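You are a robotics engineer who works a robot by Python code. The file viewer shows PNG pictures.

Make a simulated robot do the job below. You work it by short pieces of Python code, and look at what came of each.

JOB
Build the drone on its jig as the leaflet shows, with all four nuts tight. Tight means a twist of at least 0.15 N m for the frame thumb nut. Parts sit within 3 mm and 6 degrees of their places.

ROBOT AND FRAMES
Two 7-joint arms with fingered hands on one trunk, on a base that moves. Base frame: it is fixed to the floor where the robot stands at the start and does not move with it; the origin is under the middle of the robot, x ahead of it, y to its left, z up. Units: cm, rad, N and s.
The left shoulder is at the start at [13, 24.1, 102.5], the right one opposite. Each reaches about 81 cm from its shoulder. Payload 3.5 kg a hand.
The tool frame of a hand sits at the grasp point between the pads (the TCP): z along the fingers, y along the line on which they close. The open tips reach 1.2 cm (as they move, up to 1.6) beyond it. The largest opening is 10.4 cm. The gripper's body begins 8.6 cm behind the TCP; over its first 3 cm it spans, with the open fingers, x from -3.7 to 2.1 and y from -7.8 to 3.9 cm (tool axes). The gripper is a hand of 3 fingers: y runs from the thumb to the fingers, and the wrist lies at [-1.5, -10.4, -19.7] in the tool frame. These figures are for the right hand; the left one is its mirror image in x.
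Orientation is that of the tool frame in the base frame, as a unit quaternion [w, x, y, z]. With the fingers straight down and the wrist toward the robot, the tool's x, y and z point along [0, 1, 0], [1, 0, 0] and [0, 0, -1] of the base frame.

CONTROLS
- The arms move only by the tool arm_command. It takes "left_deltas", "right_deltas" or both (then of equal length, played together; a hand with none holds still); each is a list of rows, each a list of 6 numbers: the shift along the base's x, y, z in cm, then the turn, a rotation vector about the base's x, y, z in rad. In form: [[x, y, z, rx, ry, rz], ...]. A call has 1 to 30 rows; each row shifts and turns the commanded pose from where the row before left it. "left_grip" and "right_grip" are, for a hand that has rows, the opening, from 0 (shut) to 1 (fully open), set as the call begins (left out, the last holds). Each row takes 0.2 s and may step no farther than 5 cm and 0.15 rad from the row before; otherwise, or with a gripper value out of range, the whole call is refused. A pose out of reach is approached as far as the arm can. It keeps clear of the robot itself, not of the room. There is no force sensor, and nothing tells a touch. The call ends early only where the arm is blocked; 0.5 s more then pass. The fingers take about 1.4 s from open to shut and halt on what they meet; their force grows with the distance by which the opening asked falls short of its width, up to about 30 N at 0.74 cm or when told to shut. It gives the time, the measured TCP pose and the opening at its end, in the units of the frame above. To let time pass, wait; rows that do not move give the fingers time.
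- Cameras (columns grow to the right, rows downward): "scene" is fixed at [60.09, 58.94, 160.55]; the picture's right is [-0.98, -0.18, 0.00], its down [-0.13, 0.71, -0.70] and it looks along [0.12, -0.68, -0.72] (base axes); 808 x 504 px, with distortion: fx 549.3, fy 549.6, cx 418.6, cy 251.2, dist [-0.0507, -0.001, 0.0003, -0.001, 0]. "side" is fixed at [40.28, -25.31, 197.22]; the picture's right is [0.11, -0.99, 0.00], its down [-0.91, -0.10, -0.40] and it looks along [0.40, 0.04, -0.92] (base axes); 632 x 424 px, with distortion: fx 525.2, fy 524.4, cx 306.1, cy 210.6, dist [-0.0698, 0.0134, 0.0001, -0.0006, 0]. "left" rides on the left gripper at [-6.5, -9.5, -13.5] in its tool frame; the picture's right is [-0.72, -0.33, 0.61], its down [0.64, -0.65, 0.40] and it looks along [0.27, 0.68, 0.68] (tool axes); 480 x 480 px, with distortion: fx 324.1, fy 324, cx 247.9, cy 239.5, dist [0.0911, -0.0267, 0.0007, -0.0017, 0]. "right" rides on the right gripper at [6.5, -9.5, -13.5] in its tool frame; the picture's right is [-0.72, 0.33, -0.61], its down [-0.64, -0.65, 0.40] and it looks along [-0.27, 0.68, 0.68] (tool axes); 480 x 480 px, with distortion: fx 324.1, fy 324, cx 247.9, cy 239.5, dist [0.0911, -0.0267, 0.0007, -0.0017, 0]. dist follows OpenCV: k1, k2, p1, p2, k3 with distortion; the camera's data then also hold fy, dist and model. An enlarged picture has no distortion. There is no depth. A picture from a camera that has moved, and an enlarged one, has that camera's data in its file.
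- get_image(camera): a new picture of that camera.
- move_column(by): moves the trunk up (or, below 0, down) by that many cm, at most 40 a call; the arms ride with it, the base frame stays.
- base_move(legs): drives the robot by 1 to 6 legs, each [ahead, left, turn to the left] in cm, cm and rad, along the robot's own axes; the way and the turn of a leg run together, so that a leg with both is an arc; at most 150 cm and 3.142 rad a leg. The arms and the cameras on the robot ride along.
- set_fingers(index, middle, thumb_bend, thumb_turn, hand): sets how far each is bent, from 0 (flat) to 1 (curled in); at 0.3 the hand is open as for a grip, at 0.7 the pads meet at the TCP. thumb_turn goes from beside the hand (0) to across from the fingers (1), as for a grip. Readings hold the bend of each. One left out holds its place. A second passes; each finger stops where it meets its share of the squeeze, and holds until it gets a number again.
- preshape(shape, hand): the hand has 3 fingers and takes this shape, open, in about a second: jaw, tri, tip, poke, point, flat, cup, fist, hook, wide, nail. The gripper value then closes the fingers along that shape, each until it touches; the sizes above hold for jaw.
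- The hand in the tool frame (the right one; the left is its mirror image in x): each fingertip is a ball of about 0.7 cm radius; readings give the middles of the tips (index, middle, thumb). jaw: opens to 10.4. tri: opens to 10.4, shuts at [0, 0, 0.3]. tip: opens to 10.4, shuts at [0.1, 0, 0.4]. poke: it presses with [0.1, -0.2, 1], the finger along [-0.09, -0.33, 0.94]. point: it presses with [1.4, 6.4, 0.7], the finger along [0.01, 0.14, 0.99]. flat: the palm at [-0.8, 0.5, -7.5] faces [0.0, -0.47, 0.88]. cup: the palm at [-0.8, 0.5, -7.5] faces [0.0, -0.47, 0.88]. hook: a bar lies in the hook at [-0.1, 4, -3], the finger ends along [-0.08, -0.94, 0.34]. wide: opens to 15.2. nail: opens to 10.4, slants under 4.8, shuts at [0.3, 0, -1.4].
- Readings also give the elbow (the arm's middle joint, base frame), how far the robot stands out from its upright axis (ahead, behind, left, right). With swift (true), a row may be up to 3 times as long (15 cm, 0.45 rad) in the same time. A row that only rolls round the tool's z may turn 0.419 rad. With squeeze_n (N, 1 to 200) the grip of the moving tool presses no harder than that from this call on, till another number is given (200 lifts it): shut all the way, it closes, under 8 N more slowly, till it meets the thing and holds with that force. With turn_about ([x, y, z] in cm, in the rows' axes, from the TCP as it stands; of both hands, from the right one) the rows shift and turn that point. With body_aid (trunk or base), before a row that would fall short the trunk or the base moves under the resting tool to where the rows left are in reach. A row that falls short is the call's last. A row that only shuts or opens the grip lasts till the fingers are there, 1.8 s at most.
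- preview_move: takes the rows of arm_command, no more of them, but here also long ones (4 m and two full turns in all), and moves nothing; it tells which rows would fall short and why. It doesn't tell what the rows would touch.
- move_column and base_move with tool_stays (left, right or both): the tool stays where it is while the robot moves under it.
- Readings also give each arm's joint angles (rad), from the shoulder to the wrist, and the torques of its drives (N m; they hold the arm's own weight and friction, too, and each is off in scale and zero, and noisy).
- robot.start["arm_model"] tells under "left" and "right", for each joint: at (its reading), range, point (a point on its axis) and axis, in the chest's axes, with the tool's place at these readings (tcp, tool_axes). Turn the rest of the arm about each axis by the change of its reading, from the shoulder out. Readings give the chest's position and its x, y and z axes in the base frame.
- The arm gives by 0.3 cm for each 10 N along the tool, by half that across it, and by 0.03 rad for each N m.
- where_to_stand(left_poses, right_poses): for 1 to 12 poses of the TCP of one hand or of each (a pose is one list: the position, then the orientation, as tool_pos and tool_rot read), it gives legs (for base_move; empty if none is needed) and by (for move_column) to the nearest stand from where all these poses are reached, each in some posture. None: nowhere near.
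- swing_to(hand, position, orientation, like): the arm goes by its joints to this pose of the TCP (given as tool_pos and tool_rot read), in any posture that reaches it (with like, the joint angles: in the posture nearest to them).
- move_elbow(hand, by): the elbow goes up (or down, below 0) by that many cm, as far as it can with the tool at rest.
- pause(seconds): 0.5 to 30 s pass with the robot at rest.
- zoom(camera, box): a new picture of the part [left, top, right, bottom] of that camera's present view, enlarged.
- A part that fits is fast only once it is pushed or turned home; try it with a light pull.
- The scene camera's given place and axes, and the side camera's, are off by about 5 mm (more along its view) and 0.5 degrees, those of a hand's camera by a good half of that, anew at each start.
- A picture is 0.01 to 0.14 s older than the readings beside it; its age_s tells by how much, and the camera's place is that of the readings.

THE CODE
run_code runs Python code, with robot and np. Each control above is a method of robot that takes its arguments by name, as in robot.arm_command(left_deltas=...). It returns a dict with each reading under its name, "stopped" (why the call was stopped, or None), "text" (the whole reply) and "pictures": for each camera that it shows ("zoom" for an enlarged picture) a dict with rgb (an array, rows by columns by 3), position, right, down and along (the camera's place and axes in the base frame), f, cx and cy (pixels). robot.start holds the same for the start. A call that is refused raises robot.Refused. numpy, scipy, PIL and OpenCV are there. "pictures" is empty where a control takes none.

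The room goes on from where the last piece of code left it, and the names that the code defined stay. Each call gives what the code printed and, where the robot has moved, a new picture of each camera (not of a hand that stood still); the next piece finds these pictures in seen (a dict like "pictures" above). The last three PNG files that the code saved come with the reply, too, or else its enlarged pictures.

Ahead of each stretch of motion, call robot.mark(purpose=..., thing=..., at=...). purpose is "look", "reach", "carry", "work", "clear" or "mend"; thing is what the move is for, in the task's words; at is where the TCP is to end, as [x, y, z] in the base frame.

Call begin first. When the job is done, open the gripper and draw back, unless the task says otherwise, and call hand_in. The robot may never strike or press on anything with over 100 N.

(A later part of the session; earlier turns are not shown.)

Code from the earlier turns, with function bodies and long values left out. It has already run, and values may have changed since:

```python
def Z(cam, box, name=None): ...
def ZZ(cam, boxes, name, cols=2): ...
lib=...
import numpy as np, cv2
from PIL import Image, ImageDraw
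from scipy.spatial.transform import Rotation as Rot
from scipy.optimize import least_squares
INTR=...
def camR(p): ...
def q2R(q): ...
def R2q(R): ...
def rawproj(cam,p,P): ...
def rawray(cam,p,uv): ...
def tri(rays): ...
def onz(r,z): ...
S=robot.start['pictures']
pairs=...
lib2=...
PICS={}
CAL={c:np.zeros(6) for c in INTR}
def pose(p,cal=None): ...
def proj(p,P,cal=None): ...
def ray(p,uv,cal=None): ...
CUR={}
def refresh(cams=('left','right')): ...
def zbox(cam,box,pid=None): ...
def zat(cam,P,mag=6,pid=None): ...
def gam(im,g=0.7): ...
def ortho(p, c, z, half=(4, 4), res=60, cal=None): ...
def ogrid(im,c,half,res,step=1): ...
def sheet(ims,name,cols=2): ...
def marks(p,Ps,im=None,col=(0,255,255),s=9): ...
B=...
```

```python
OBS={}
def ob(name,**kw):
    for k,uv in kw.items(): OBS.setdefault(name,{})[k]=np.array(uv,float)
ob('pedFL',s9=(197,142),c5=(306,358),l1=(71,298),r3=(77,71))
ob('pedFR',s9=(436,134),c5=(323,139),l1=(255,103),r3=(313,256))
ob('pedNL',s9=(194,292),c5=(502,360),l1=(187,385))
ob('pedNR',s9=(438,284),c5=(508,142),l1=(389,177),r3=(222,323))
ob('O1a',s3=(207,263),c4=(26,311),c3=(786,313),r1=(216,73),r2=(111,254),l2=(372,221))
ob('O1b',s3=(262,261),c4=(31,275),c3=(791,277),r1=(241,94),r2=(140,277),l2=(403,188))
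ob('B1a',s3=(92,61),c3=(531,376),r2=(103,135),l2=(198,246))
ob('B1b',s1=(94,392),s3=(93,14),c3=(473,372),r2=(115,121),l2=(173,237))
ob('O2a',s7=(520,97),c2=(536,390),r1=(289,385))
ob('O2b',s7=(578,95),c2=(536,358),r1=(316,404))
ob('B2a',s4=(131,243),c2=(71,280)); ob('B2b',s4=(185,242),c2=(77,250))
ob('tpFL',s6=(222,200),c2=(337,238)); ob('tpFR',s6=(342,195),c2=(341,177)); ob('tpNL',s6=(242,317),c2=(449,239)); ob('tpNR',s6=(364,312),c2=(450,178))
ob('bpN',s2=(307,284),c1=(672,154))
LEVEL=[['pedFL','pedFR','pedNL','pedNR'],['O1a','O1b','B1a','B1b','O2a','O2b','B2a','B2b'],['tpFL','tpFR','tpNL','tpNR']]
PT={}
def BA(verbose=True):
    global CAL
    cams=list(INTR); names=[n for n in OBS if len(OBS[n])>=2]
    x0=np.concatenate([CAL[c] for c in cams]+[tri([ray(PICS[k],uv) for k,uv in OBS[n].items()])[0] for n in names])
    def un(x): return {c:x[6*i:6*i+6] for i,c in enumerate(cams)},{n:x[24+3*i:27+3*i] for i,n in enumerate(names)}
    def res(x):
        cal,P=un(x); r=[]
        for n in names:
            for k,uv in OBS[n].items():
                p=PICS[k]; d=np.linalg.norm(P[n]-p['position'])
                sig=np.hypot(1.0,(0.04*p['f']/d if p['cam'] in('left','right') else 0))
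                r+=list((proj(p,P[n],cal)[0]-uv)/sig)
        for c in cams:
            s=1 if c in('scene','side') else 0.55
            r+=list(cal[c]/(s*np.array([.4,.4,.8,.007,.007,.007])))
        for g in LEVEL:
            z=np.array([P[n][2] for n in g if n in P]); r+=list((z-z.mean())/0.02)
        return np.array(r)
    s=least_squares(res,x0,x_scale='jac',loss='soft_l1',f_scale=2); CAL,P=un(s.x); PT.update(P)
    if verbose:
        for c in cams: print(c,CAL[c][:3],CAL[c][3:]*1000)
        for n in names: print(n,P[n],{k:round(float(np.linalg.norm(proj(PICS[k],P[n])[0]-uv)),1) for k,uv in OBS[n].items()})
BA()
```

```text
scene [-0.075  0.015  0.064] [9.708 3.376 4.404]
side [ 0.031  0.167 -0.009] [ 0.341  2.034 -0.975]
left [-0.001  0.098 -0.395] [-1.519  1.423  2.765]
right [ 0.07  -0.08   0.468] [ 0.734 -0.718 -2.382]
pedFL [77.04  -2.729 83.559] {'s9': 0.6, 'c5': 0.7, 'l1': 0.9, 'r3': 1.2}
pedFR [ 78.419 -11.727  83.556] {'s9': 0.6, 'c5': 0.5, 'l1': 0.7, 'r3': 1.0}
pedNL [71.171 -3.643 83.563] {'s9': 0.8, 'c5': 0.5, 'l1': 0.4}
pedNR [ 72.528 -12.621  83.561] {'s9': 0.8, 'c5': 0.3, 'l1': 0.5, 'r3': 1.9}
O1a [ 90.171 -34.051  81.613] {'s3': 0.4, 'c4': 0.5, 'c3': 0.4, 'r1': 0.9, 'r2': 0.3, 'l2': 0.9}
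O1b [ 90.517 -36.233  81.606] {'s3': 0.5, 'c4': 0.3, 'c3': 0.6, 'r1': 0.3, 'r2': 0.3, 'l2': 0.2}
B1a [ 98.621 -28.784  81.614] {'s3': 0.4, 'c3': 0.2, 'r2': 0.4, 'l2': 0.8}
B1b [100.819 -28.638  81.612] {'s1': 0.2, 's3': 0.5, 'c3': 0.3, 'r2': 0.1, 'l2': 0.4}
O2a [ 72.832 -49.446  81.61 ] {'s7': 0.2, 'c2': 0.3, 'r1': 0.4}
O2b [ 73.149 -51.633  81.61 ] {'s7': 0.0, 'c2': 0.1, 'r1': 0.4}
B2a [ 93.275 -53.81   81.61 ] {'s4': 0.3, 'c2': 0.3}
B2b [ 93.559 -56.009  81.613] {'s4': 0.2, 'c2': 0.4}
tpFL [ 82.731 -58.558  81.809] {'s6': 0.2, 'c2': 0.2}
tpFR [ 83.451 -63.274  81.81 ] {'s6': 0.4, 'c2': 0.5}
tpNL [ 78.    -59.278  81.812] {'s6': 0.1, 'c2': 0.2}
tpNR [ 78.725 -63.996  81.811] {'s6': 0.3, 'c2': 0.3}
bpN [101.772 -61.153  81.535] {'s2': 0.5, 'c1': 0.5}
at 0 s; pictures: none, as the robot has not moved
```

```python
def T(name,**kw):
    P,e=tri([ray(PICS[k],uv) for k,uv in kw.items()]); PT[name]=P; print(name,P,np.round(e,2)); return P
T('btFL',s2=(281,95),c1=(505,77));T('btFR',s2=(398,108),c1=(541,25));T('btNL',s2=(286,194),c1=(613,84));T('btNR',s2=(403,207),c1=(644,31))
T('bbFL',s2=(247,152),c1=(521,173));T('bbFR',s2=(358,164),c1=(555,119));T('bbNL',s2=(250,248),c1=(626,179));T('bbNR',s2=(363,262),c1=(656,124))
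T('bpinFL',s2=(213,110),c1=(475,178));T('bpinFR',s2=(398,131),c1=(531,90));T('bpinNL',s2=(217,270),c1=(649,188));T('bpinNR',s2=(406,292),c1=(698,98))
T('bcFL',s2=(190,99),c1=(454,202));T('bcNL',s2=(194,295),c1=(677,217));T('bcNR',s2=(421,319),c1=(721,102))
T('jpL',s9=(213,210),c5=(404,327),l1=(137,316),r3=(47,99));T('jpR',s9=(415,202),c5=(414,145),l1=(300,148),r3=(254,259))
T('sp1',s5=(73,143),c4=(227,371),r1=(126,80));T('sp2',s5=(203,262),c4=(366,292),r1=(161,177));T('sp3',s5=(313,73),c4=(175,208),r1=(258,152));T('sp4',s1=(591,86),c1=(230,250),r1=(461,46))
T('n1',s5=(178,92),c4=(175,312),r1=(187,111));T('n2',s5=(342,261),c4=(369,222),r1=(225,236));T('n3',s5=(540,157),c4=(276,98),r1=(337,268));T('n4',s8=(321,237),c2=(650,186))
T('escA',s3=(381,70),c1=(581,447));T('escB',s3=(485,126),c1=(660,388));T('escC',s3=(539,38),c1=(574,348));T('escD',s1=(435,361),c1=(492,405))
T('pG1',s1=(274,84),c3=(150,203));T('pW1',s5=(576,42),c4=(169,56));T('pG2',s7=(304,128),c4=(570,231));T('pW2',s7=(302,247),c4=(688,242))
T('mB1',s1=(101,164),c3=(214,299));T('mO1',s3=(508,227),c4=(50,74));T('mB2',s4=(436,217),c2=(100,78));T('mO2',s8=(244,95),c2=(535,176))
T('batFL',s1=(304,150),c1=(240,414));T('batFR',s1=(373,149),c1=(252,376));T('batNR',s1=(385,265),c1=(401,378));T('batNL',s1=(313,268),c1=(393,416))
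T('fcFL',s8=(477,190),c2=(610,109));T('fcFR',s8=(562,193),c2=(613,72));T('fcNL',s8=(485,275),c2=(682,111));T('fcNR',s8=(571,278),c2=(684,74))
T('tcFL',s6=(58,185),c2=(311,326));T('tcNL',s6=(81,344),c2=(469,326));T('tcFR',s6=(499,169),c2=(326,100));T('tcNR',s6=(530,328),c2=(471,101))
T('tyFL',s6=(71,205),c2=(337,297));T('tyNL',s6=(86,312),c2=(444,298));T('tyFR',s6=(143,202),c2=(339,269));T('tyNR',s6=(157,309),c2=(444,269))
T('tsFL',s6=(433,207),c2=(362,118));T('tsNL',s6=(447,283),c2=(434,119));T('tsFR',s6=(511,204),c2=(365,87));T('tsNR',s6=(524,280),c2=(433,87))
T('rail1a',s5=(129,205),c4=(287,366));T('rail1b',s5=(141,377),c4=(473,369))
```

```text
btFL [108.073 -58.848  86.085] [0.02 0.02]
btFR [108.058 -63.717  85.854] [0.05 0.05]
btNL [103.296 -58.931  86.216] [0.03 0.03]
btNR [103.317 -63.716  86.028] [0.05 0.05]
bbFL [107.99  -58.786  81.339] [0.02 0.02]
bbFR [107.944 -63.529  81.223] [0.03 0.03]
bbNL [103.189 -58.784  81.582] [0.01 0.01]
bbNR [103.167 -63.553  81.433] [0.01 0.01]
bpinFL [109.517 -57.186  81.934] [0. 0.]
bpinFR [109.539 -65.157  81.58 ] [0.04 0.04]
bpinNL [101.61  -57.195  82.302] [0.01 0.01]
bpinNR [101.608 -65.103  82.014] [0.02 0.02]
bcFL [110.387 -56.418  81.13 ] [0.04 0.04]
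bcNL [100.419 -56.384  81.625] [0.25 0.25]
bcNR [100.777 -65.904  81.397] [0.01 0.01]
jpL [74.227 -3.926 84.202] [0.03 0.03 0.08 0.07]
jpR [ 75.363 -11.408  84.17 ] [0.06 0.01 0.1  0.04]
sp1 [ 81.582 -30.406  82.993] [0.07 0.02 0.06]
sp2 [ 77.363 -35.711  82.994] [0.06 0.03 0.07]
sp3 [ 85.511 -39.473  82.979] [0.07 0.04 0.1 ]
sp4 [117.321 -48.604  82.854] [0.09 0.11 0.18]
n1 [ 84.435 -34.338  82.183] [0.09 0.01 0.08]
n2 [ 78.243 -41.038  82.128] [0.1  0.02 0.1 ]
n3 [ 83.387 -48.511  82.07 ] [0.1  0.01 0.09]
n4 [ 69.966 -64.36   82.134] [0. 0.]
escA [ 99.907 -40.681  80.896] [0.01 0.01]
escB [ 97.834 -45.029  80.913] [0. 0.]
escC [102.133 -47.129  80.9  ] [0.01 0.01]
escD [104.301 -42.813  80.848] [0. 0.]
pG1 [115.995 -35.121  82.66 ] [0.05 0.05]
pW1 [ 88.092 -49.793  82.661] [0.01 0.01]
pG2 [ 70.42  -41.183  82.63 ] [0.01 0.01]
pW2 [ 65.914 -41.315  82.616] [0.04 0.04]
mB1 [110.18  -27.984  84.32 ] [0.01 0.01]
mO1 [ 91.88  -45.494  84.286] [0.01 0.01]
mB2 [ 94.552 -65.264  84.36 ] [0.04 0.04]
mO2 [ 74.575 -60.915  84.269] [0.02 0.02]
batFL [112.011 -36.453  84.054] [0.02 0.02]
batFR [112.681 -39.398  83.655] [0.05 0.05]
batNR [106.834 -40.121  83.849] [0.08 0.08]
batNL [106.066 -37.105  84.311] [0.1 0.1]
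fcFL [ 72.467 -70.363  82.089] [0. 0.]
fcFR [ 72.731 -73.609  82.035] [0. 0.]
fcNL [ 69.208 -70.425  82.273] [0.04 0.04]
fcNR [ 69.471 -73.668  82.215] [0.03 0.03]
tcFL [ 82.654 -52.138  81.704] [0.01 0.01]
tcNL [ 76.176 -53.044  81.862] [0.02 0.02]
tcFR [ 85.29  -69.539  81.713] [0.01 0.01]
tcNR [ 78.786 -70.369  81.844] [0.01 0.01]
tyFL [ 81.488 -52.346  83.078] [0.09 0.09]
tyNL [ 77.148 -52.927  83.165] [0.06 0.06]
tyFR [ 82.042 -55.281  82.483] [0. 0.]
tyNR [ 77.664 -55.761  82.673] [0.01 0.01]
tsFL [ 83.03  -66.476  82.835] [0.04 0.04]
tsNL [ 79.903 -66.859  82.904] [0. 0.]
tsFR [ 83.533 -69.623  82.52 ] [0.04 0.04]
tsNR [ 80.451 -69.931  82.637] [0. 0.]
rail1a [ 79.876 -32.918  81.357] [0.01 0.01]
rail1b [ 73.034 -33.863  81.435] [0.02 0.02]
at 0 s; pictures: none, as the robot has not moved
```

```python
def rr(cam,uv): 
    p=CUR[cam]; o,d=rawray(cam,p,uv); o2,R2=pose(p); return o2,R2@camR(p).T@d
print('table edge',[onz(rr('side',uv),80.3) for uv in [(20,368),(300,359),(548,346)]],[onz(rr('scene',uv),80.3) for uv in [(497,200),(530,500)]])
print('back',[onz(rr('side',uv),80.3) for uv in [(270,115),(500,108)]])
print('base front',[onz(rr('scene',uv),z) for uv in [(600,490),(615,450),(660,422)] for z in (5,15)])
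print('sill',tri([rr('side',(585,397)),rr('scene',(543,36))]))
print('leaflet',tri([rr('side',(243,73)),rr('scene',(183,173))]),tri([rr('side',(254,191)),rr('scene',(298,281))]))
print('shelf edge rays'); 
a=rr('side',(100,29)); b=rr('side',(500,13)); n=np.cross(a[1],b[1])
for uv in [(197,0),(0,247),(170,0),(0,212)]:
    o,d=rr('scene',uv); t=((a[0]-o)@n)/(d@n); print(uv,o+t*d)
print('wall floor',[onz(rr('scene',uv),0) for uv in [(520,297),(720,300)]])
print('drawer', tri([rr('left',(424,343)),rr('side',(215,372))]))
sheet([gam(CUR['scene']['rgb'],0.6),gam(CUR['side']['rgb'],0.6),gam(CUR['left']['rgb'],0.6),gam(CUR['right']['rgb'],0.6)],'a.png')
def Rdown(a):  # tool y (thumb->fingers) heading a (deg) from base x, fingers straight down
    a=np.radians(a); y=np.array([np.cos(a),np.sin(a),0]); z=np.array([0,0,-1.]); return np.c_[np.cross(y,z),y,z]
def PZ(p,a): return [float(v) for v in p]+R2q(Rdown(a))
for name,L in {'far':[PZ([117.3,-48.6,82],0)],'far+jig':[PZ([117.3,-48.6,82],0),PZ([74.8,-7.7,84],45)],'plate':[PZ([105.6,-61,81.5],0),PZ([74.8,-7.7,84],90)],'jig':[PZ([74.8,-7.7,84],0)]}.items():
    print(name,robot.where_to_stand(right_poses=L)['text'])
```

```text
table edge [array([46.66 , 38.249, 80.3  ]), array([ 56.076, -22.506,  80.3  ]), array([ 64.596, -77.048,  80.3  ])] [array([ 59.246, -38.086,  80.3  ]), array([49.552, 27.455, 80.3  ])]
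back [array([117.755,  -7.277,  80.3  ]), array([127.31 , -68.529,  80.3  ])]
base front [array([20.149, -8.048,  5.   ]), array([22.722, -3.742, 15.   ]), array([ 15.195, -20.82 ,   5.   ]), array([ 18.087, -15.692,  15.   ]), array([  0.74, -32.26,   5.  ]), array([  4.562, -26.396,  15.   ])]
sill (array([ 52.23 , -72.945, 103.634]), [0.7316431137905789, 0.7316431137905808])
leaflet (array([109.997,  -4.159, 106.871]), [0.08496698043626236, 0.08496698043622243]) (array([95.229, -6.529, 80.647]), [0.26523981258606255, 0.26523981258604357])
shelf edge rays
(197, 0) [ 79.684  27.255 147.654]
(0, 247) [ 73.163  50.779 150.263]
(170, 0) [ 70.305  43.912 154.368]
(0, 212) [ 69.463  52.679 153.718]
wall floor [array([ 45.472, -79.608,   0.   ]), array([-30.76 , -91.114,   0.   ])]
drawer (array([53.912,  0.246, 67.877]), [2.999203519934561, 2.999203519934553])
far legs: [[37.5, -52.5, 0.0], [0.0, 0.0, 1.047]]
by: 0.0
far+jig legs: [[30.0, -37.5, 0.0], [0.0, 0.0, 0.524]]
by: -10.0
plate legs: [[30.0, -30.0, 0.0], [0.0, 0.0, 0.524]]
by: 0.0
jig legs: [[7.5, 0.0, 0.0]]
by: 0.0
at 0 s; pictures: scene, side, a.png
```

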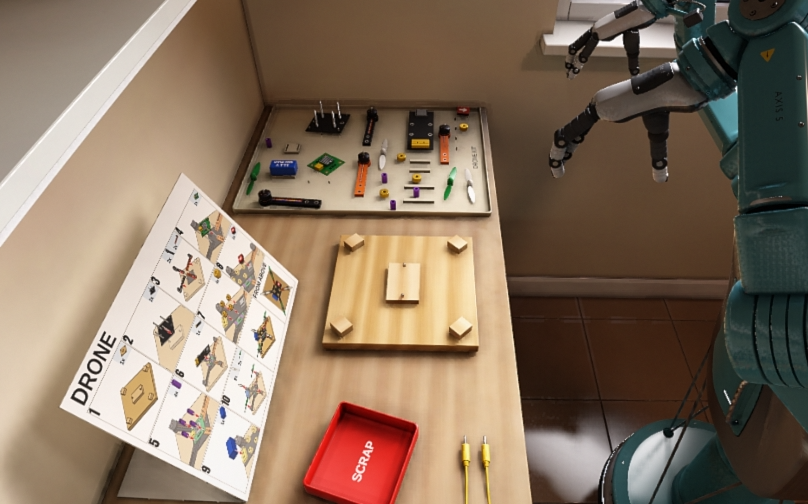

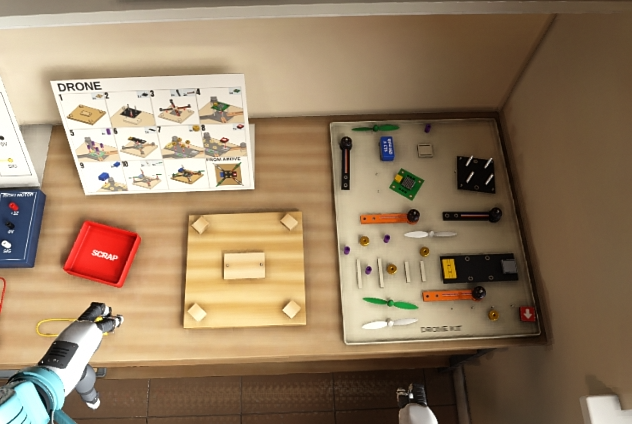

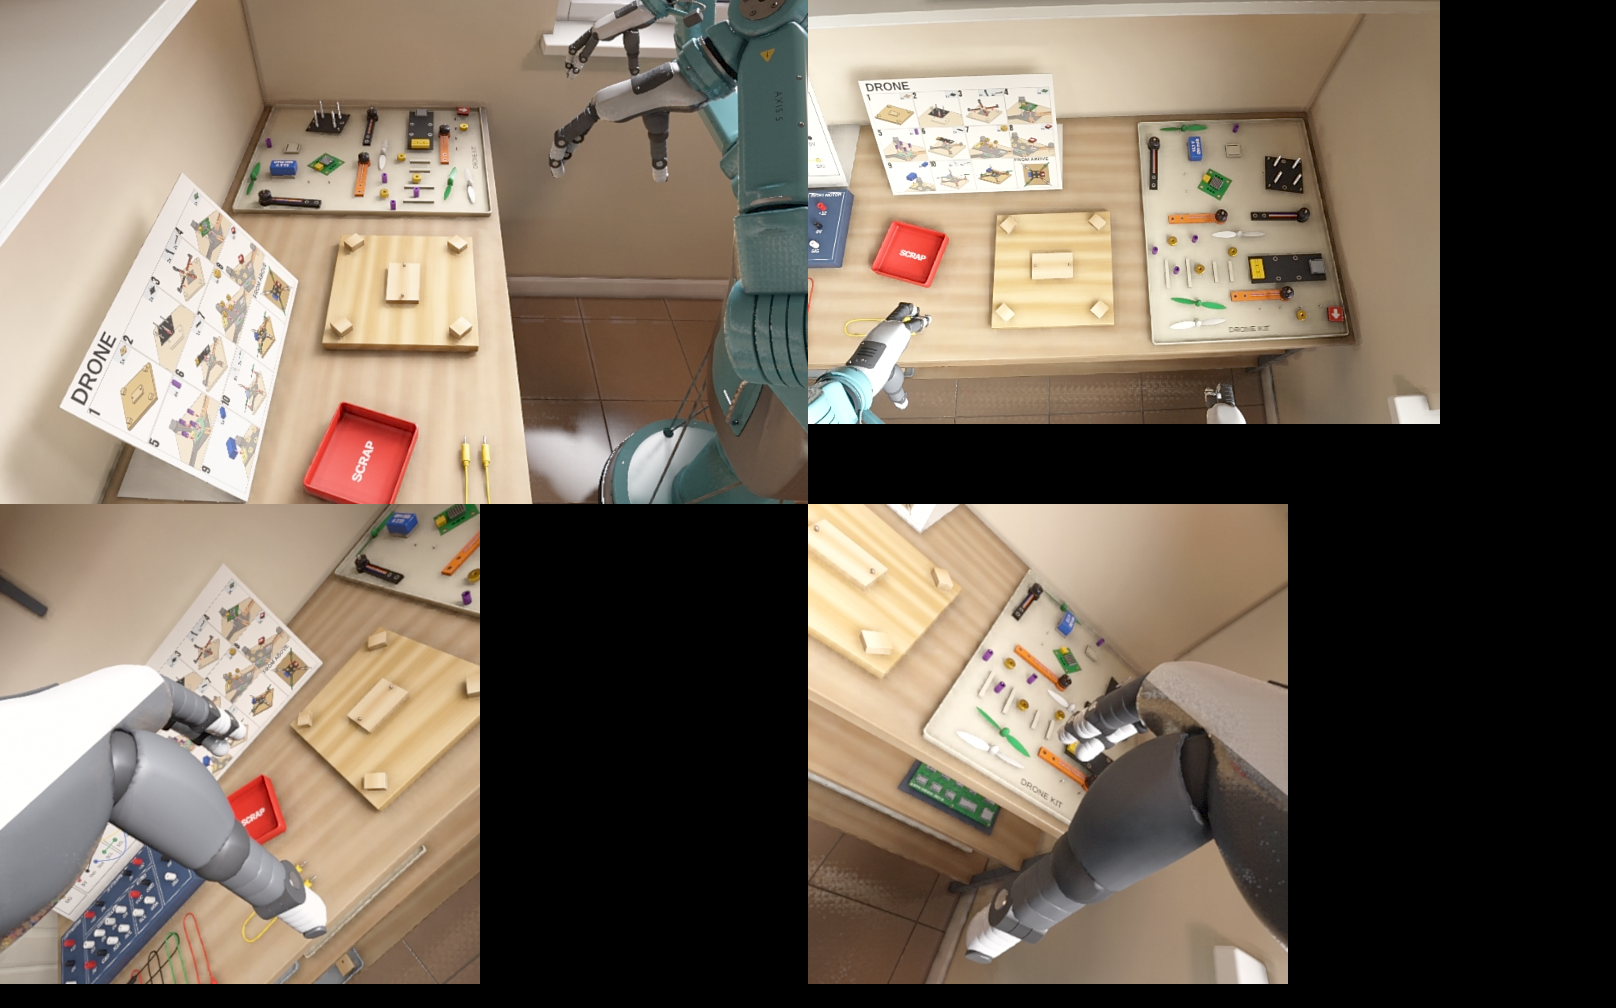

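```python
lib3 = r'''
AM=robot.start['arm_model']
def rodr(a,t):
    K=np.array([[0,-a[2],a[1]],[a[2],0,-a[0]],[-a[1],a[0],0]]); return np.eye(3)+np.sin(t)*K+(1-np.cos(t))*K@K
ARM={}
for h in AM:
    m=AM[h]; ax=np.array(m['axis']); ax/=np.linalg.norm(ax,axis=1)[:,None]
    U,_,Vt=np.linalg.svd(np.array(m['tool_axes']).T)
    ARM[h]=dict(at=np.array(m['at']),lo=np.array(m['range'])[:,0],hi=np.array(m['range'])[:,1],pt=np.array(m['point']),ax=ax,tcp=np.array(m['tcp']),R=U@Vt)
def fk(h,q,ch):
    m=ARM[h]; R=ch[1].copy(); t=ch[0].copy(); pts=[];axs=[]
    for i in range(7):
        p=R@m['pt'][i]+t; pts.append(p); axs.append(R@m['ax'][i])
        R=R@rodr(m['ax'][i],q[i]-m['at'][i]); t=p-R@m['pt'][i]
    return R@m['tcp']+t,R@m['R'],np.array(pts),np.array(axs)
def ik(h,P,Rt,ch,q0,it=60,mar=0.03,center=0.05):
    m=ARM[h]; q=np.array(q0,float); lo=m['lo']+mar; hi=m['hi']-mar; mid=(lo+hi)/2; half=(hi-lo)/2
    for k in range(it):
        p,R,pts,axs=fk(h,q,ch)
        e=np.r_[(np.array(P)-p)/20,Rot.from_matrix(Rt@R.T).as_rotvec()]
        if np.linalg.norm(e)<3e-4 and k>3: break
        J=np.r_[np.cross(axs,p-pts).T/20,axs.T]
        Ji=J.T@np.linalg.inv(J@J.T+2e-3*np.eye(6)); g=-((q-mid)/half)**3*center*(k<it-15)
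        dq=Ji@e+(np.eye(7)-Ji@J)@g; n=np.abs(dq).max()
        q=np.clip(q+dq*min(1,0.4/max(n,1e-9)),lo,hi)
    p,R,pts,axs=fk(h,q,ch)
    return q,np.linalg.norm(p-P),np.linalg.norm(Rot.from_matrix(Rt@R.T).as_rotvec()),pts
def chest_of(r): return np.array(r['chest position'],float),np.array(r['chest axes'],float).T
def Rz(a): return Rot.from_euler('z',a,degrees=True).as_matrix()
def Rdown(a):
    a=np.radians(a); y=np.array([np.cos(a),np.sin(a),0]); z=np.array([0,0,-1.]); return np.c_[np.cross(y,z),y,z]
def PZ(p,a): return [float(v) for v in p]+R2q(Rdown(a))
'''
open('lib3.py','w').write(lib3); exec(lib3)
ch0=chest_of(robot.start)
for h in ARM:
    p,R,pts,axs=fk(h,robot.start[h+'_joint angles'],ch0); print(h,p,pts[[1,3,5]],axs[6])
r=robot.preview_move(right_deltas=[[15,0,-20,0,0,0],[0,0,0,0,0,1.5],[0,0,0,0,0,1.5],[0,0,0,0,0,1.5]]); print({k:v for k,v in r.items()})
r=robot.preview_move(right_deltas=[[15,0,-20,0,0,0],[0,0,0,0,0,-1.0],[0,0,0,0,0,-1.0],[0,0,0,0,0,-1.0]]); print({k:v for k,v in r.items()})
r=robot.preview_move(right_deltas=[[45,15,-29,0,0,0]]); print({k:v for k,v in r.items()})
```

```text
left [ 47.138   4.213 121.576] [[ 13.073  24.07  102.514]
 [ 33.857  27.709 124.258]
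 [ 36.679   5.696 141.301]] [-0.602 -0.001  0.798]
right [ 42.705 -40.244 111.053] [[ 13.073 -24.03  102.514]
 [ 21.345 -52.747 107.511]
 [ 32.278 -41.71  130.781]] [ 0.601 -0.002 -0.799]
{'stopped': None, 'text': 'right hand would fall short: row 3, 4 (row 3: joint 3, 5, 6 at its end (1 is at the shoulder); short by 0.3 cm and 0.768 rad; another posture of the arm reaches the last pose; with body_aid the robot looks for a place from which the rows are in reach)\nright fingertips at the last pose, as now bent (base frame): [[57.0, -46.1, 90.7], [55.3, -45.8, 90.6], [58.9, -34.5, 90.8]]', 'right hand would fall short': 'row 3, 4 (row 3: joint 3, 5, 6 at its end (1 is at the shoulder); short by 0.3 cm and 0.768 rad; another posture of the arm reaches the last pose; with body_aid the robot looks for a place from which the rows are in reach)', 'right fingertips at the last pose, as now bent (base frame)': [[57.0, -46.1, 90.7], [55.3, -45.8, 90.6], [58.9, -34.5, 90.8]], 'pictures': {}}
{'stopped': None, 'text': 'right hand would fall short: row 4 (row 4: joint 3, 6 at its end (1 is at the shoulder); short by 0.3 cm and 0.192 rad; another posture of the arm reaches the last pose; with body_aid the robot looks for a place from which the rows are in reach)\nright fingertips at the last pose, as now bent (base frame): [[52.0, -41.7, 90.7], [51.6, -40.0, 90.6], [63.5, -39.4, 90.8]]', 'right hand would fall short': 'row 4 (row 4: joint 3, 6 at its end (1 is at the shoulder); short by 0.3 cm and 0.192 rad; another posture of the arm reaches the last pose; with body_aid the robot looks for a place from which the rows are in reach)', 'right fingertips at the last pose, as now bent (base frame)': [[52.0, -41.7, 90.7], [51.6, -40.0, 90.6], [63.5, -39.4, 90.8]], 'pictures': {}}
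{'stopped': None, 'text': 'right hand would fall short: row 1 (row 1: the arm is stretched; short by 7.7 cm and 0.0 rad; no clear posture reaches the last pose from here; it does with the base 20.0 cm ahead and 0.0 to the left; with body_aid the robot looks for a place from which the rows are in reach)\nright fingertips at the last pose, as now bent (base frame): [[93.4, -24.7, 81.7], [93.5, -26.4, 81.6], [81.7, -25.3, 81.8]]', 'right hand would fall short': 'row 1 (row 1: the arm is stretched; short by 7.7 cm and 0.0 rad; no clear posture reaches the last pose from here; it does with the base 20.0 cm ahead and 0.0 to the left; with body_aid the robot looks for a place from which the rows are in reach)', 'right fingertips at the last pose, as now bent (base frame)': [[93.4, -24.7, 81.7], [93.5, -26.4, 81.6], [81.7, -25.3, 81.8]], 'pictures': {}}
at 0 s; pictures: scene, side
```

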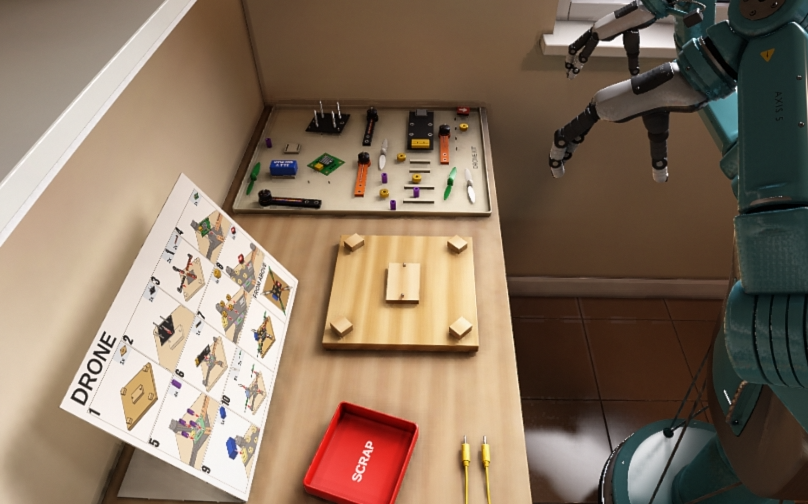

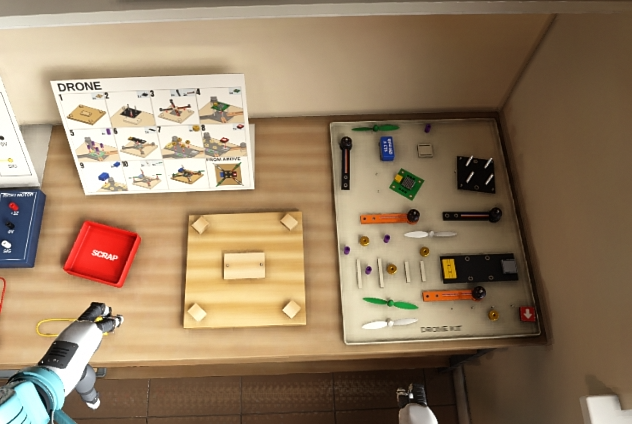

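```python
import time
def chest_at(bx,by,hd,dz=0,pitch=17.95,fw=11.33):
    Rb=Rz(hd); return np.array([bx,by,103.13+dz])+Rb@np.array([fw,0,0]), Rb@Rot.from_euler('y',pitch,degrees=True).as_matrix()
seeds=[np.array(s) for s in ([2.2,1.3,-.8,1.9,1.6,-1.9,.5],[1.2,.6,0,1.,1.5,-1,0],[1.3,1.0,-1.2,1.2,0,-1.0,-1.5],[1.3,1.,-1.2,1.2,1.5,-1.0,1.5])]
def best(h,P,a,ch):
    out=None
    for s in seeds:
        q,ep,er,pts=ik(h,np.array(P,float),Rdown(a),ch,s)
        if ep<0.1 and er<0.01 and (out is None or pts[3][2]>out[1][3][2]): out=(q,pts)
    return out
def wd(P,a,ch):
    w=np.array(P)+Rdown(a)@np.array([-1.5,-10.4,-19.7]); s=ch[1]@np.array([2,-24.05,0])+ch[0]; return np.linalg.norm(w-s)
tasks={'plate':([105.6,-61.15,84],-45),'plate45':([105.6,-61.15,84],45),'sp4':([117.3,-48.6,82],0),'G1':([116,-35,81.5],9),'bat':([109.4,-38.3,83],9),'B1':([107,-28.2,81.2],-86),'B1+':([107,-28.2,81.2],94),'B2':([94,-62,81.2],9),'fc':([71,-72,81.5],0),
'jig54':([74.8,-7.7,86],54),'Ofr':([84.3,-14.7,84],54),'Onr':([67.8,-17.2,84],-36),'Bfl':([81.8,1.8,84],144),'Bnl':([65.3,-0.7,84],54),'fcpl':([75.8,-14.5,88],95),'esc':([101,-43.9,81.5],-30)}
print(' '*18,*['%7s'%k for k in tasks])
for st in [(28,-35,9),(30,-35,30),(30,-30,40),(31,-40,45),(29,-25,45),(28,-20,30),(28,-20,45),(30,-30,55)]:
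    ch=chest_at(*st); print('%18s'%str(st),*['%7.1f'%wd(P,a,ch) for P,a in tasks.values()])
q=np.array(ARM['right']['at']); 
for e in (0.035,0.2,0.4,0.6,1,1.5,2,2.5):
    q[3]=e; pts=fk('right',q,ch0)[2]; print(e,np.linalg.norm(pts[5]-pts[1]))
```

```text
plate plate45     sp4      G1     bat      B1     B1+      B2      fc   jig54     Ofr     Onr     Bfl     Bnl    fcpl     esc
      (28, -35, 9)    52.4    56.0    62.4    63.9    56.6    71.4    66.9    40.1    23.1    47.1    47.6    46.5    70.8    49.2    46.5    49.3
     (30, -35, 30)    44.1    50.2    53.4    53.7    46.5    60.1    56.8    34.4    25.3    36.3    36.2    37.3    59.5    39.8    35.2    38.9
     (30, -30, 40)    44.2    52.8    52.3    50.4    43.8    53.9    53.7    38.0    34.0    27.2    28.7    27.8    51.2    30.3    27.7    35.7
     (31, -40, 45)    40.5    47.3    49.6    49.5    42.5    56.0    52.7    31.9    26.1    33.3    32.4    35.4    55.9    37.8    31.4    34.8
     (29, -25, 45)    47.4    57.4    54.4    50.9    44.9    51.6    54.2    43.3    41.2    21.6    25.6    20.6    46.4    23.2    24.7    36.6
     (28, -20, 30)    50.2    59.5    57.7    54.6    48.4    55.7    57.9    44.9    40.4    25.4    29.8    23.0    50.4    25.8    28.8    40.2
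     (28, -20, 45)    50.7    61.5    57.1    52.7    47.1    51.4    55.9    47.8    46.3    19.1    25.3    15.9    44.2    18.7    24.6    38.9
     (30, -30, 55)    45.5    55.7    52.5    49.0    42.9    49.8    52.2    41.8    40.7    20.6    23.9    20.7    45.1    23.2    23.1    34.7
0.035 58.086489006825396
0.2 58.27914215917061
0.4 57.982074181088265
0.6 57.106594205445944
1 53.66131383405151
1.5 46.3775926412616
2 36.22247047417551
2.5 23.842424346929693
at 0 s; pictures: none, as the robot has not moved
```

```python
V=np.array([np.cos(np.radians(8.7)),np.sin(np.radians(8.7)),0]); U=np.array([V[1],-V[0],0]); Zv=np.array([0,0,1.])
def vz(r): o,d=r; return np.array([o@V,o[2]]),np.array([d@V,d[2]])
for a in [(100,29),(500,13)]:
  for b in [(197,0),(0,247)]:
    (o1,d1),(o2,d2)=vz(rr('side',a)),vz(rr('scene',b)); t=np.linalg.solve(np.c_[d1,-d2],o2-o1); print(a,b,o1+t[0]*d1)
PARTS={'bp':(105.6,-61.15,83),'esc':(101,-43.9,81),'bat':(109.4,-38.3,82.5),'tp':(80.7,-61.3,82),'fc':(71,-72,81.5),'sp4':(117.3,-48.6,82),'G1':(116,-35,81.5),'W1':(88,-49.8,81.5),'G2':(70.4,-41.2,81.5),'W2':(66,-41.3,81.5),
'B1':(104.5,-28.4,82),'O1':(91,-39.8,82),'B2':(94,-59.5,82),'O2':(73.7,-55,82),'n1':(82,-34,82),'n3':(81,-45,82),'n4':(70,-64.4,82),'jig':(74.8,-7.7,83.5)}
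for k,P in PARTS.items():
    zat('side',P,6,'S_'+k); zat('scene',P,6,'C_'+k)
def crop(pid,P,half=110,s=3,g=0.6,pts=None):
    p=PICS[pid] if isinstance(pid,str) else pid
    u,v=proj(p,P)[0]; l=int(round(u-half));t=int(round(v-half))
    M=np.array([[s,0,-l*s+(s-1)/2],[0,s,-t*s+(s-1)/2]],float)
    im=cv2.warpAffine(gam(p['rgb'],g),M,(int(2*half*s),int(2*half*s)),flags=cv2.INTER_CUBIC)
    st=20 if s>=2 else 50
    for x in range((l//st+1)*st,l+2*half,st):
        X=int((x-l)*s+(s-1)/2); cv2.line(im,(X,0),(X,5),(0,255,255),1); cv2.putText(im,str(x),(X-10,15),0,0.33,(0,255,255),1)
    for y in range((t//st+1)*st,t+2*half,st):
        Y=int((y-t)*s+(s-1)/2); cv2.line(im,(0,Y),(5,Y),(0,255,255),1); cv2.putText(im,str(y),(6,Y+4),0,0.33,(0,255,255),1)
    if pts is not None:
        for L in pts:
            uv=(proj(p,L)-[l,t])*s+(s-1)/2
            if len(uv)==1: cv2.drawMarker(im,tuple(int(round(a)) for a in uv[0]),(0,255,0),cv2.MARKER_CROSS,9,1)
            else: cv2.polylines(im,[np.round(uv*16).astype(np.int32)],False,(0,255,0),1,cv2.LINE_AA,4)
    return im
sheet([crop('S_bp',PARTS['bp'],160,2.5,0.45),crop('C_bp',PARTS['bp'],160,2.5,0.45)],'a.png')
sheet([crop('S_esc',PARTS['esc'],120,3),crop('C_esc',PARTS['esc'],120,3),crop('S_fc',PARTS['fc'],90,4,.5),crop('C_fc',PARTS['fc'],90,4,.5)],'b.png')
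```

```text
(100, 29) (197, 0) [ 85.147 145.655]
(100, 29) (0, 247) [ 84.689 146.134]
(500, 13) (197, 0) [ 90.916 140.547]
(500, 13) (0, 247) [ 90.231 141.251]
at 0 s; pictures: a.png, b.png
```

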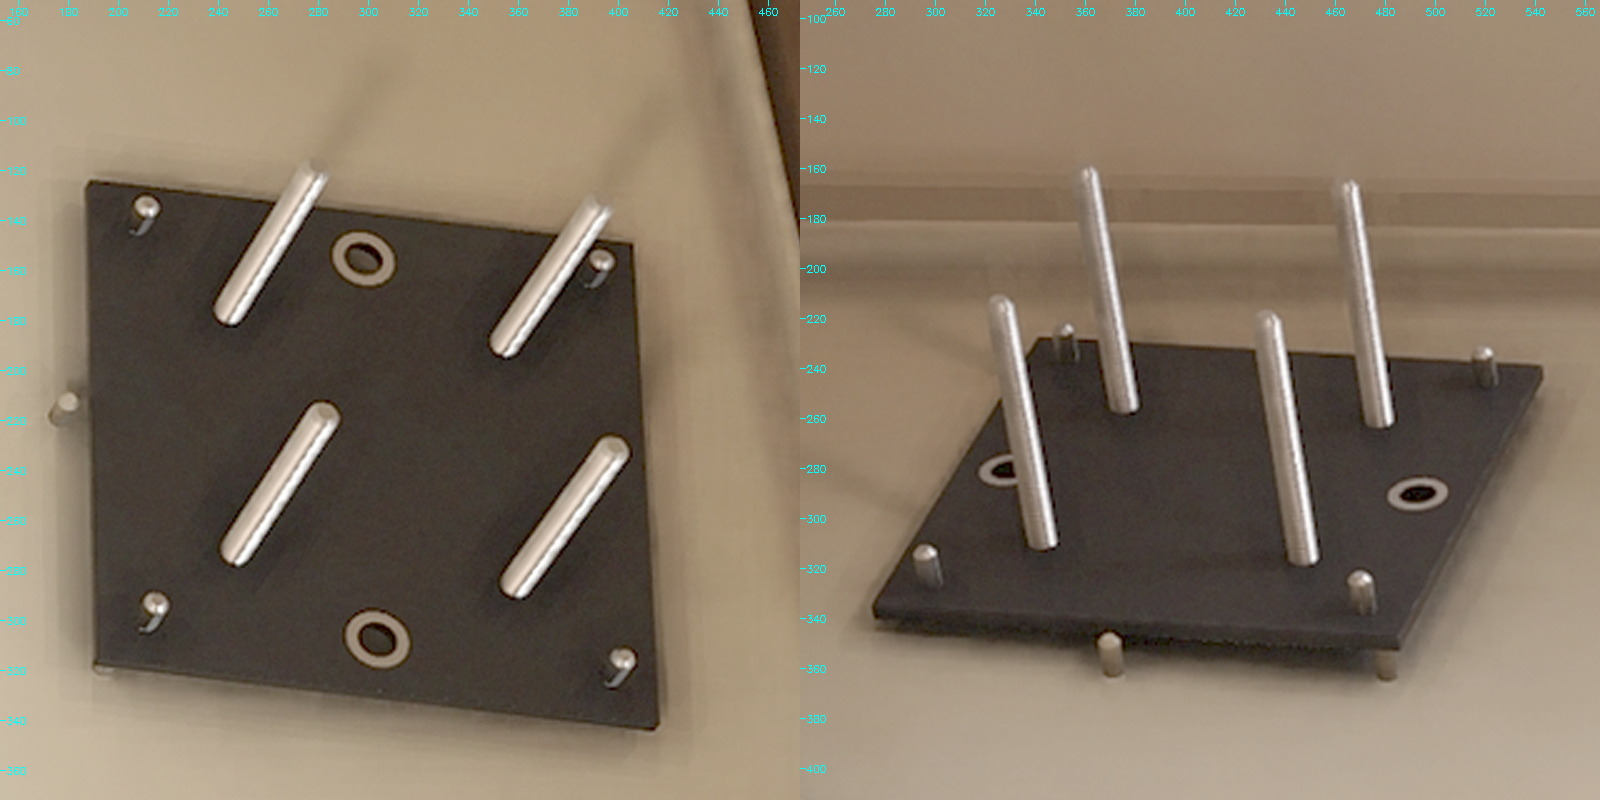

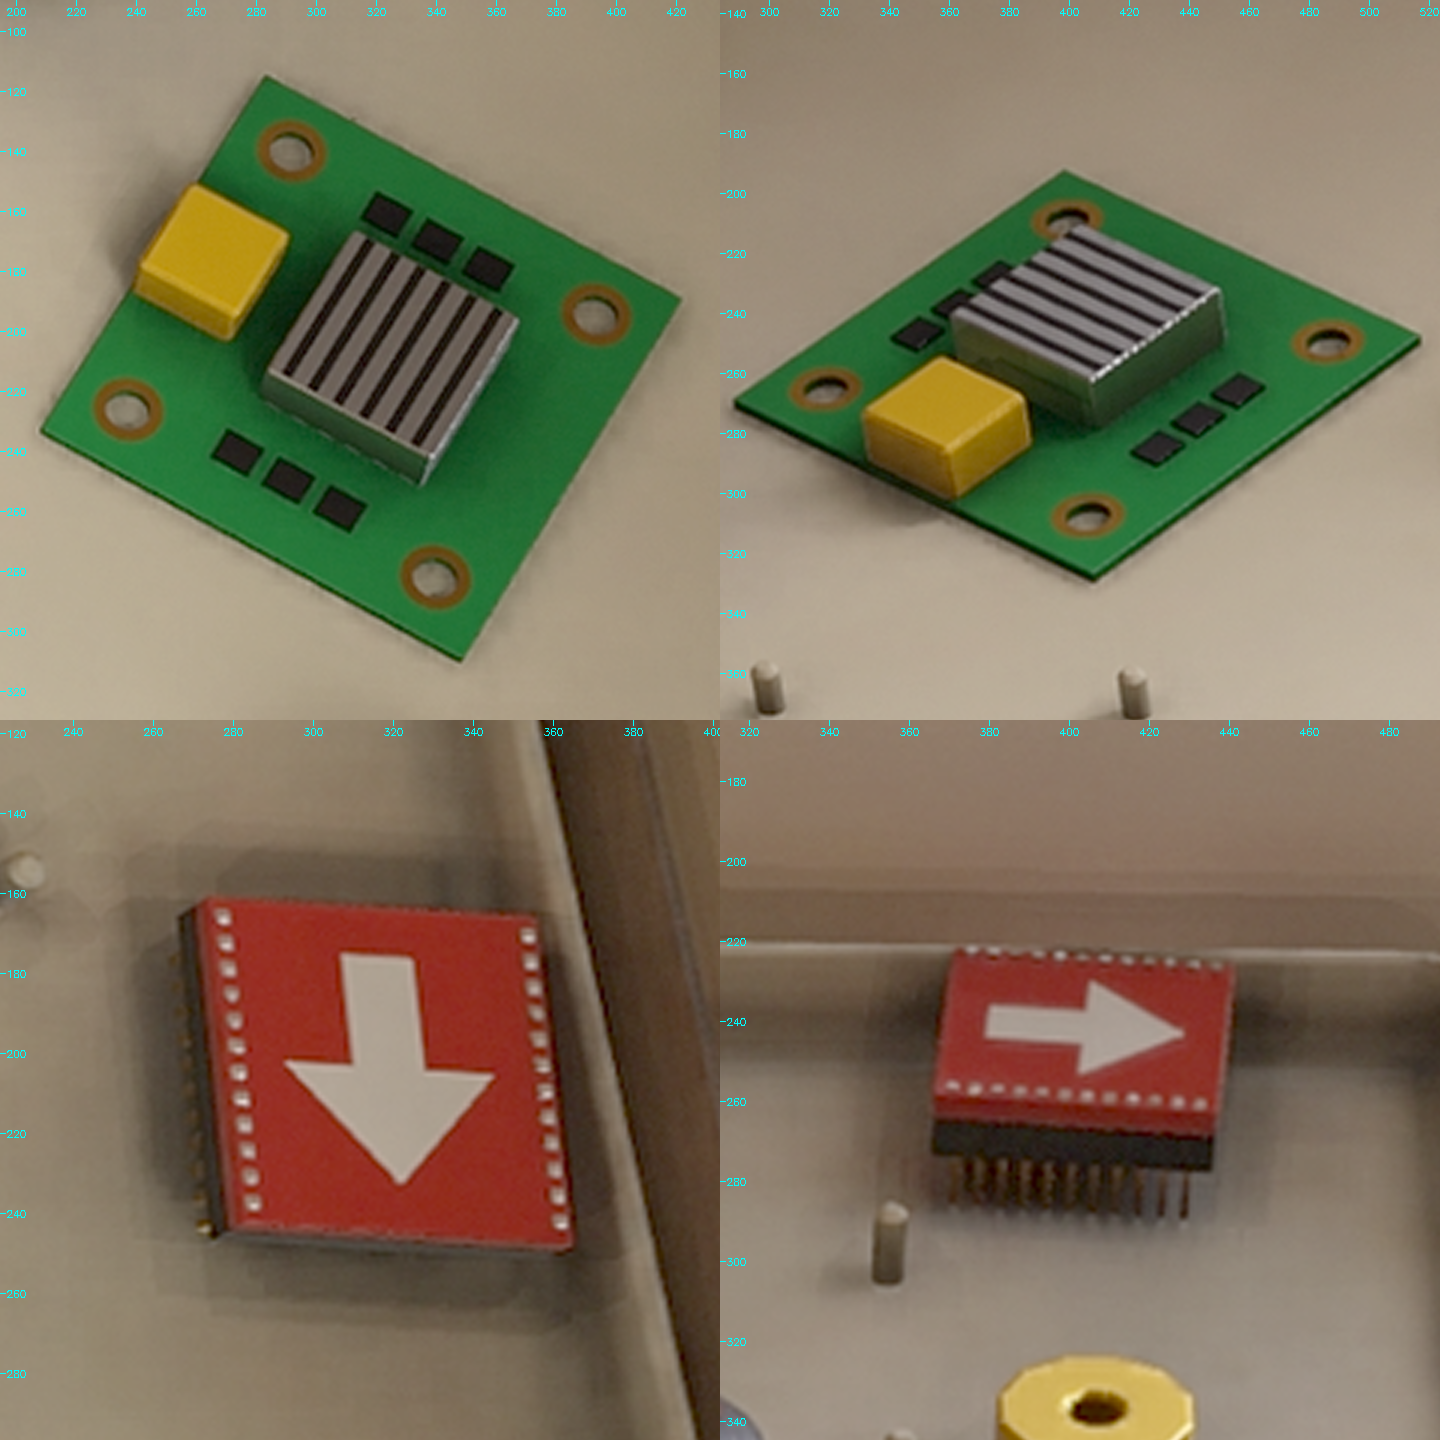

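```python
def handcam(h,P,Rt):
    s=1 if h=='right' else -1
    Rc=np.array([[-0.72,0.33*s,-0.61*s],[-0.64*s,-0.65,0.40],[-0.27*s,0.68,0.68]]).T
    R=Rt@Rc
    return dict(cam=h,position=np.array(P)+Rt@np.array([6.5*s,-9.5,-13.5]),right=R[:,0],down=R[:,1],along=R[:,2])
JC=np.array([74.79,-7.68,83.56])
def J(u,v,z=0): return JC+u*U+v*V+z*Zv
keys=[J(0,0,0),J(0,0,5)]+[J(a*10.6,b*10.6,2.5) for a in(1,-1) for b in (1,-1)]
ims=[]
for P,a in [((54,18,90),-25),((54,20,92),-20),((53,18,90),-10)]:
    c=handcam('left',P,Rdown(a)); im=S['left']['rgb'].copy()
    for u,v in rawproj('left',c,np.array(keys)): cv2.circle(im,(int(u),int(v)),5,(255,0,0),-1)
    ims.append(im); print(c['position'],np.linalg.norm(c['position']-JC))
    b=best('left',P,a,chest_at(30,-30,35)); print(b and (b[0],b[1][3]))
sheet(ims,'a.png',3)
ch=chest_at(30,-30,35)
for k,(P,a) in tasks.items():
    b=best('right',P,a,ch); print(k,round(wd(P,a,ch),1),b and (b[0],b[1][3]))
```

```text
[ 42.643  16.124 103.5  ] 44.695121514570396
(array([ 1.628,  1.328, -1.019,  2.142,  1.834, -1.229, -0.237]), array([ 18.533,  26.354, 101.532]))
[ 42.85   17.141 105.5  ] 46.017736878159326
(array([ 1.667,  1.329, -0.994,  2.091,  1.831, -1.278, -0.185]), array([ 18.495,  26.355, 101.991]))
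[ 42.516  13.248 103.5  ] 43.32710324605083
(array([ 1.638,  1.405, -1.024,  2.273,  1.68 , -1.185,  0.097]), array([ 16.381,  25.65 , 102.168]))
plate 44.4 (array([ 1.527,  1.676, -1.214,  1.609,  0.975, -1.43 ,  1.383]), array([ 71.929, -66.965, 103.621]))
plate45 52.4 (array([ 1.039,  1.738, -0.902,  1.101,  2.267, -1.044, -0.936]), array([ 71.492, -67.075, 105.777]))
sp4 52.9 (array([ 1.615,  1.262, -1.2  ,  1.07 ,  1.17 , -1.041,  0.468]), array([ 80.141, -58.328, 100.398]))
G1 51.5 (array([ 1.668,  1.083, -1.266,  1.176,  1.085, -1.084,  0.604]), array([ 82.582, -53.498,  99.804]))
bat 44.7 (array([ 1.635,  1.346, -1.263,  1.593,  1.083, -1.148,  0.771]), array([ 78.781, -60.355, 101.045]))
B1 55.7 None
B1+ 54.7 (array([ 1.631,  0.947, -1.11 ,  0.9  ,  1.881, -1.394, -1.147]), array([ 83.709, -49.795,  98.815]))
B2 37.3 (array([ 1.125,  2.239, -1.359,  1.953,  1.664, -0.405,  0.301]), array([ 59.752, -69.551, 114.3  ]))
fc 32.0 (array([ 0.411,  2.535, -2.075,  2.18 ,  1.384,  0.838,  0.557]), array([ 62.677, -59.989, 125.617]))
jig54 29.6 (array([ 1.775,  0.636, -1.332,  2.28 ,  0.997, -1.566,  1.247]), array([ 84.791, -40.108, 100.365]))
Ofr 30.7 (array([ 1.657,  1.007, -1.262,  2.234,  1.049, -1.318,  0.897]), array([ 83.293, -51.377,  99.214]))
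Onr 30.1 None
Bfl 53.4 (array([ 1.721,  0.246, -1.176,  1.021,  1.84 , -1.522, -1.143]), array([ 81.689, -28.993,  98.765]))
Bnl 32.7 (array([ 1.849,  0.23 , -1.498,  2.154,  0.93 , -1.642,  1.544]), array([ 81.553, -28.228, 101.666]))
fcpl 29.7 (array([ 1.655,  0.991, -1.104,  2.272,  1.515, -1.229,  0.22 ]), array([ 83.442, -51.015,  99.535]))
esc 36.7 (array([ 1.578,  1.487, -1.291,  1.981,  0.893, -1.593,  1.622]), array([ 76.061, -63.518, 101.682]))
at 0 s; pictures: a.png
```

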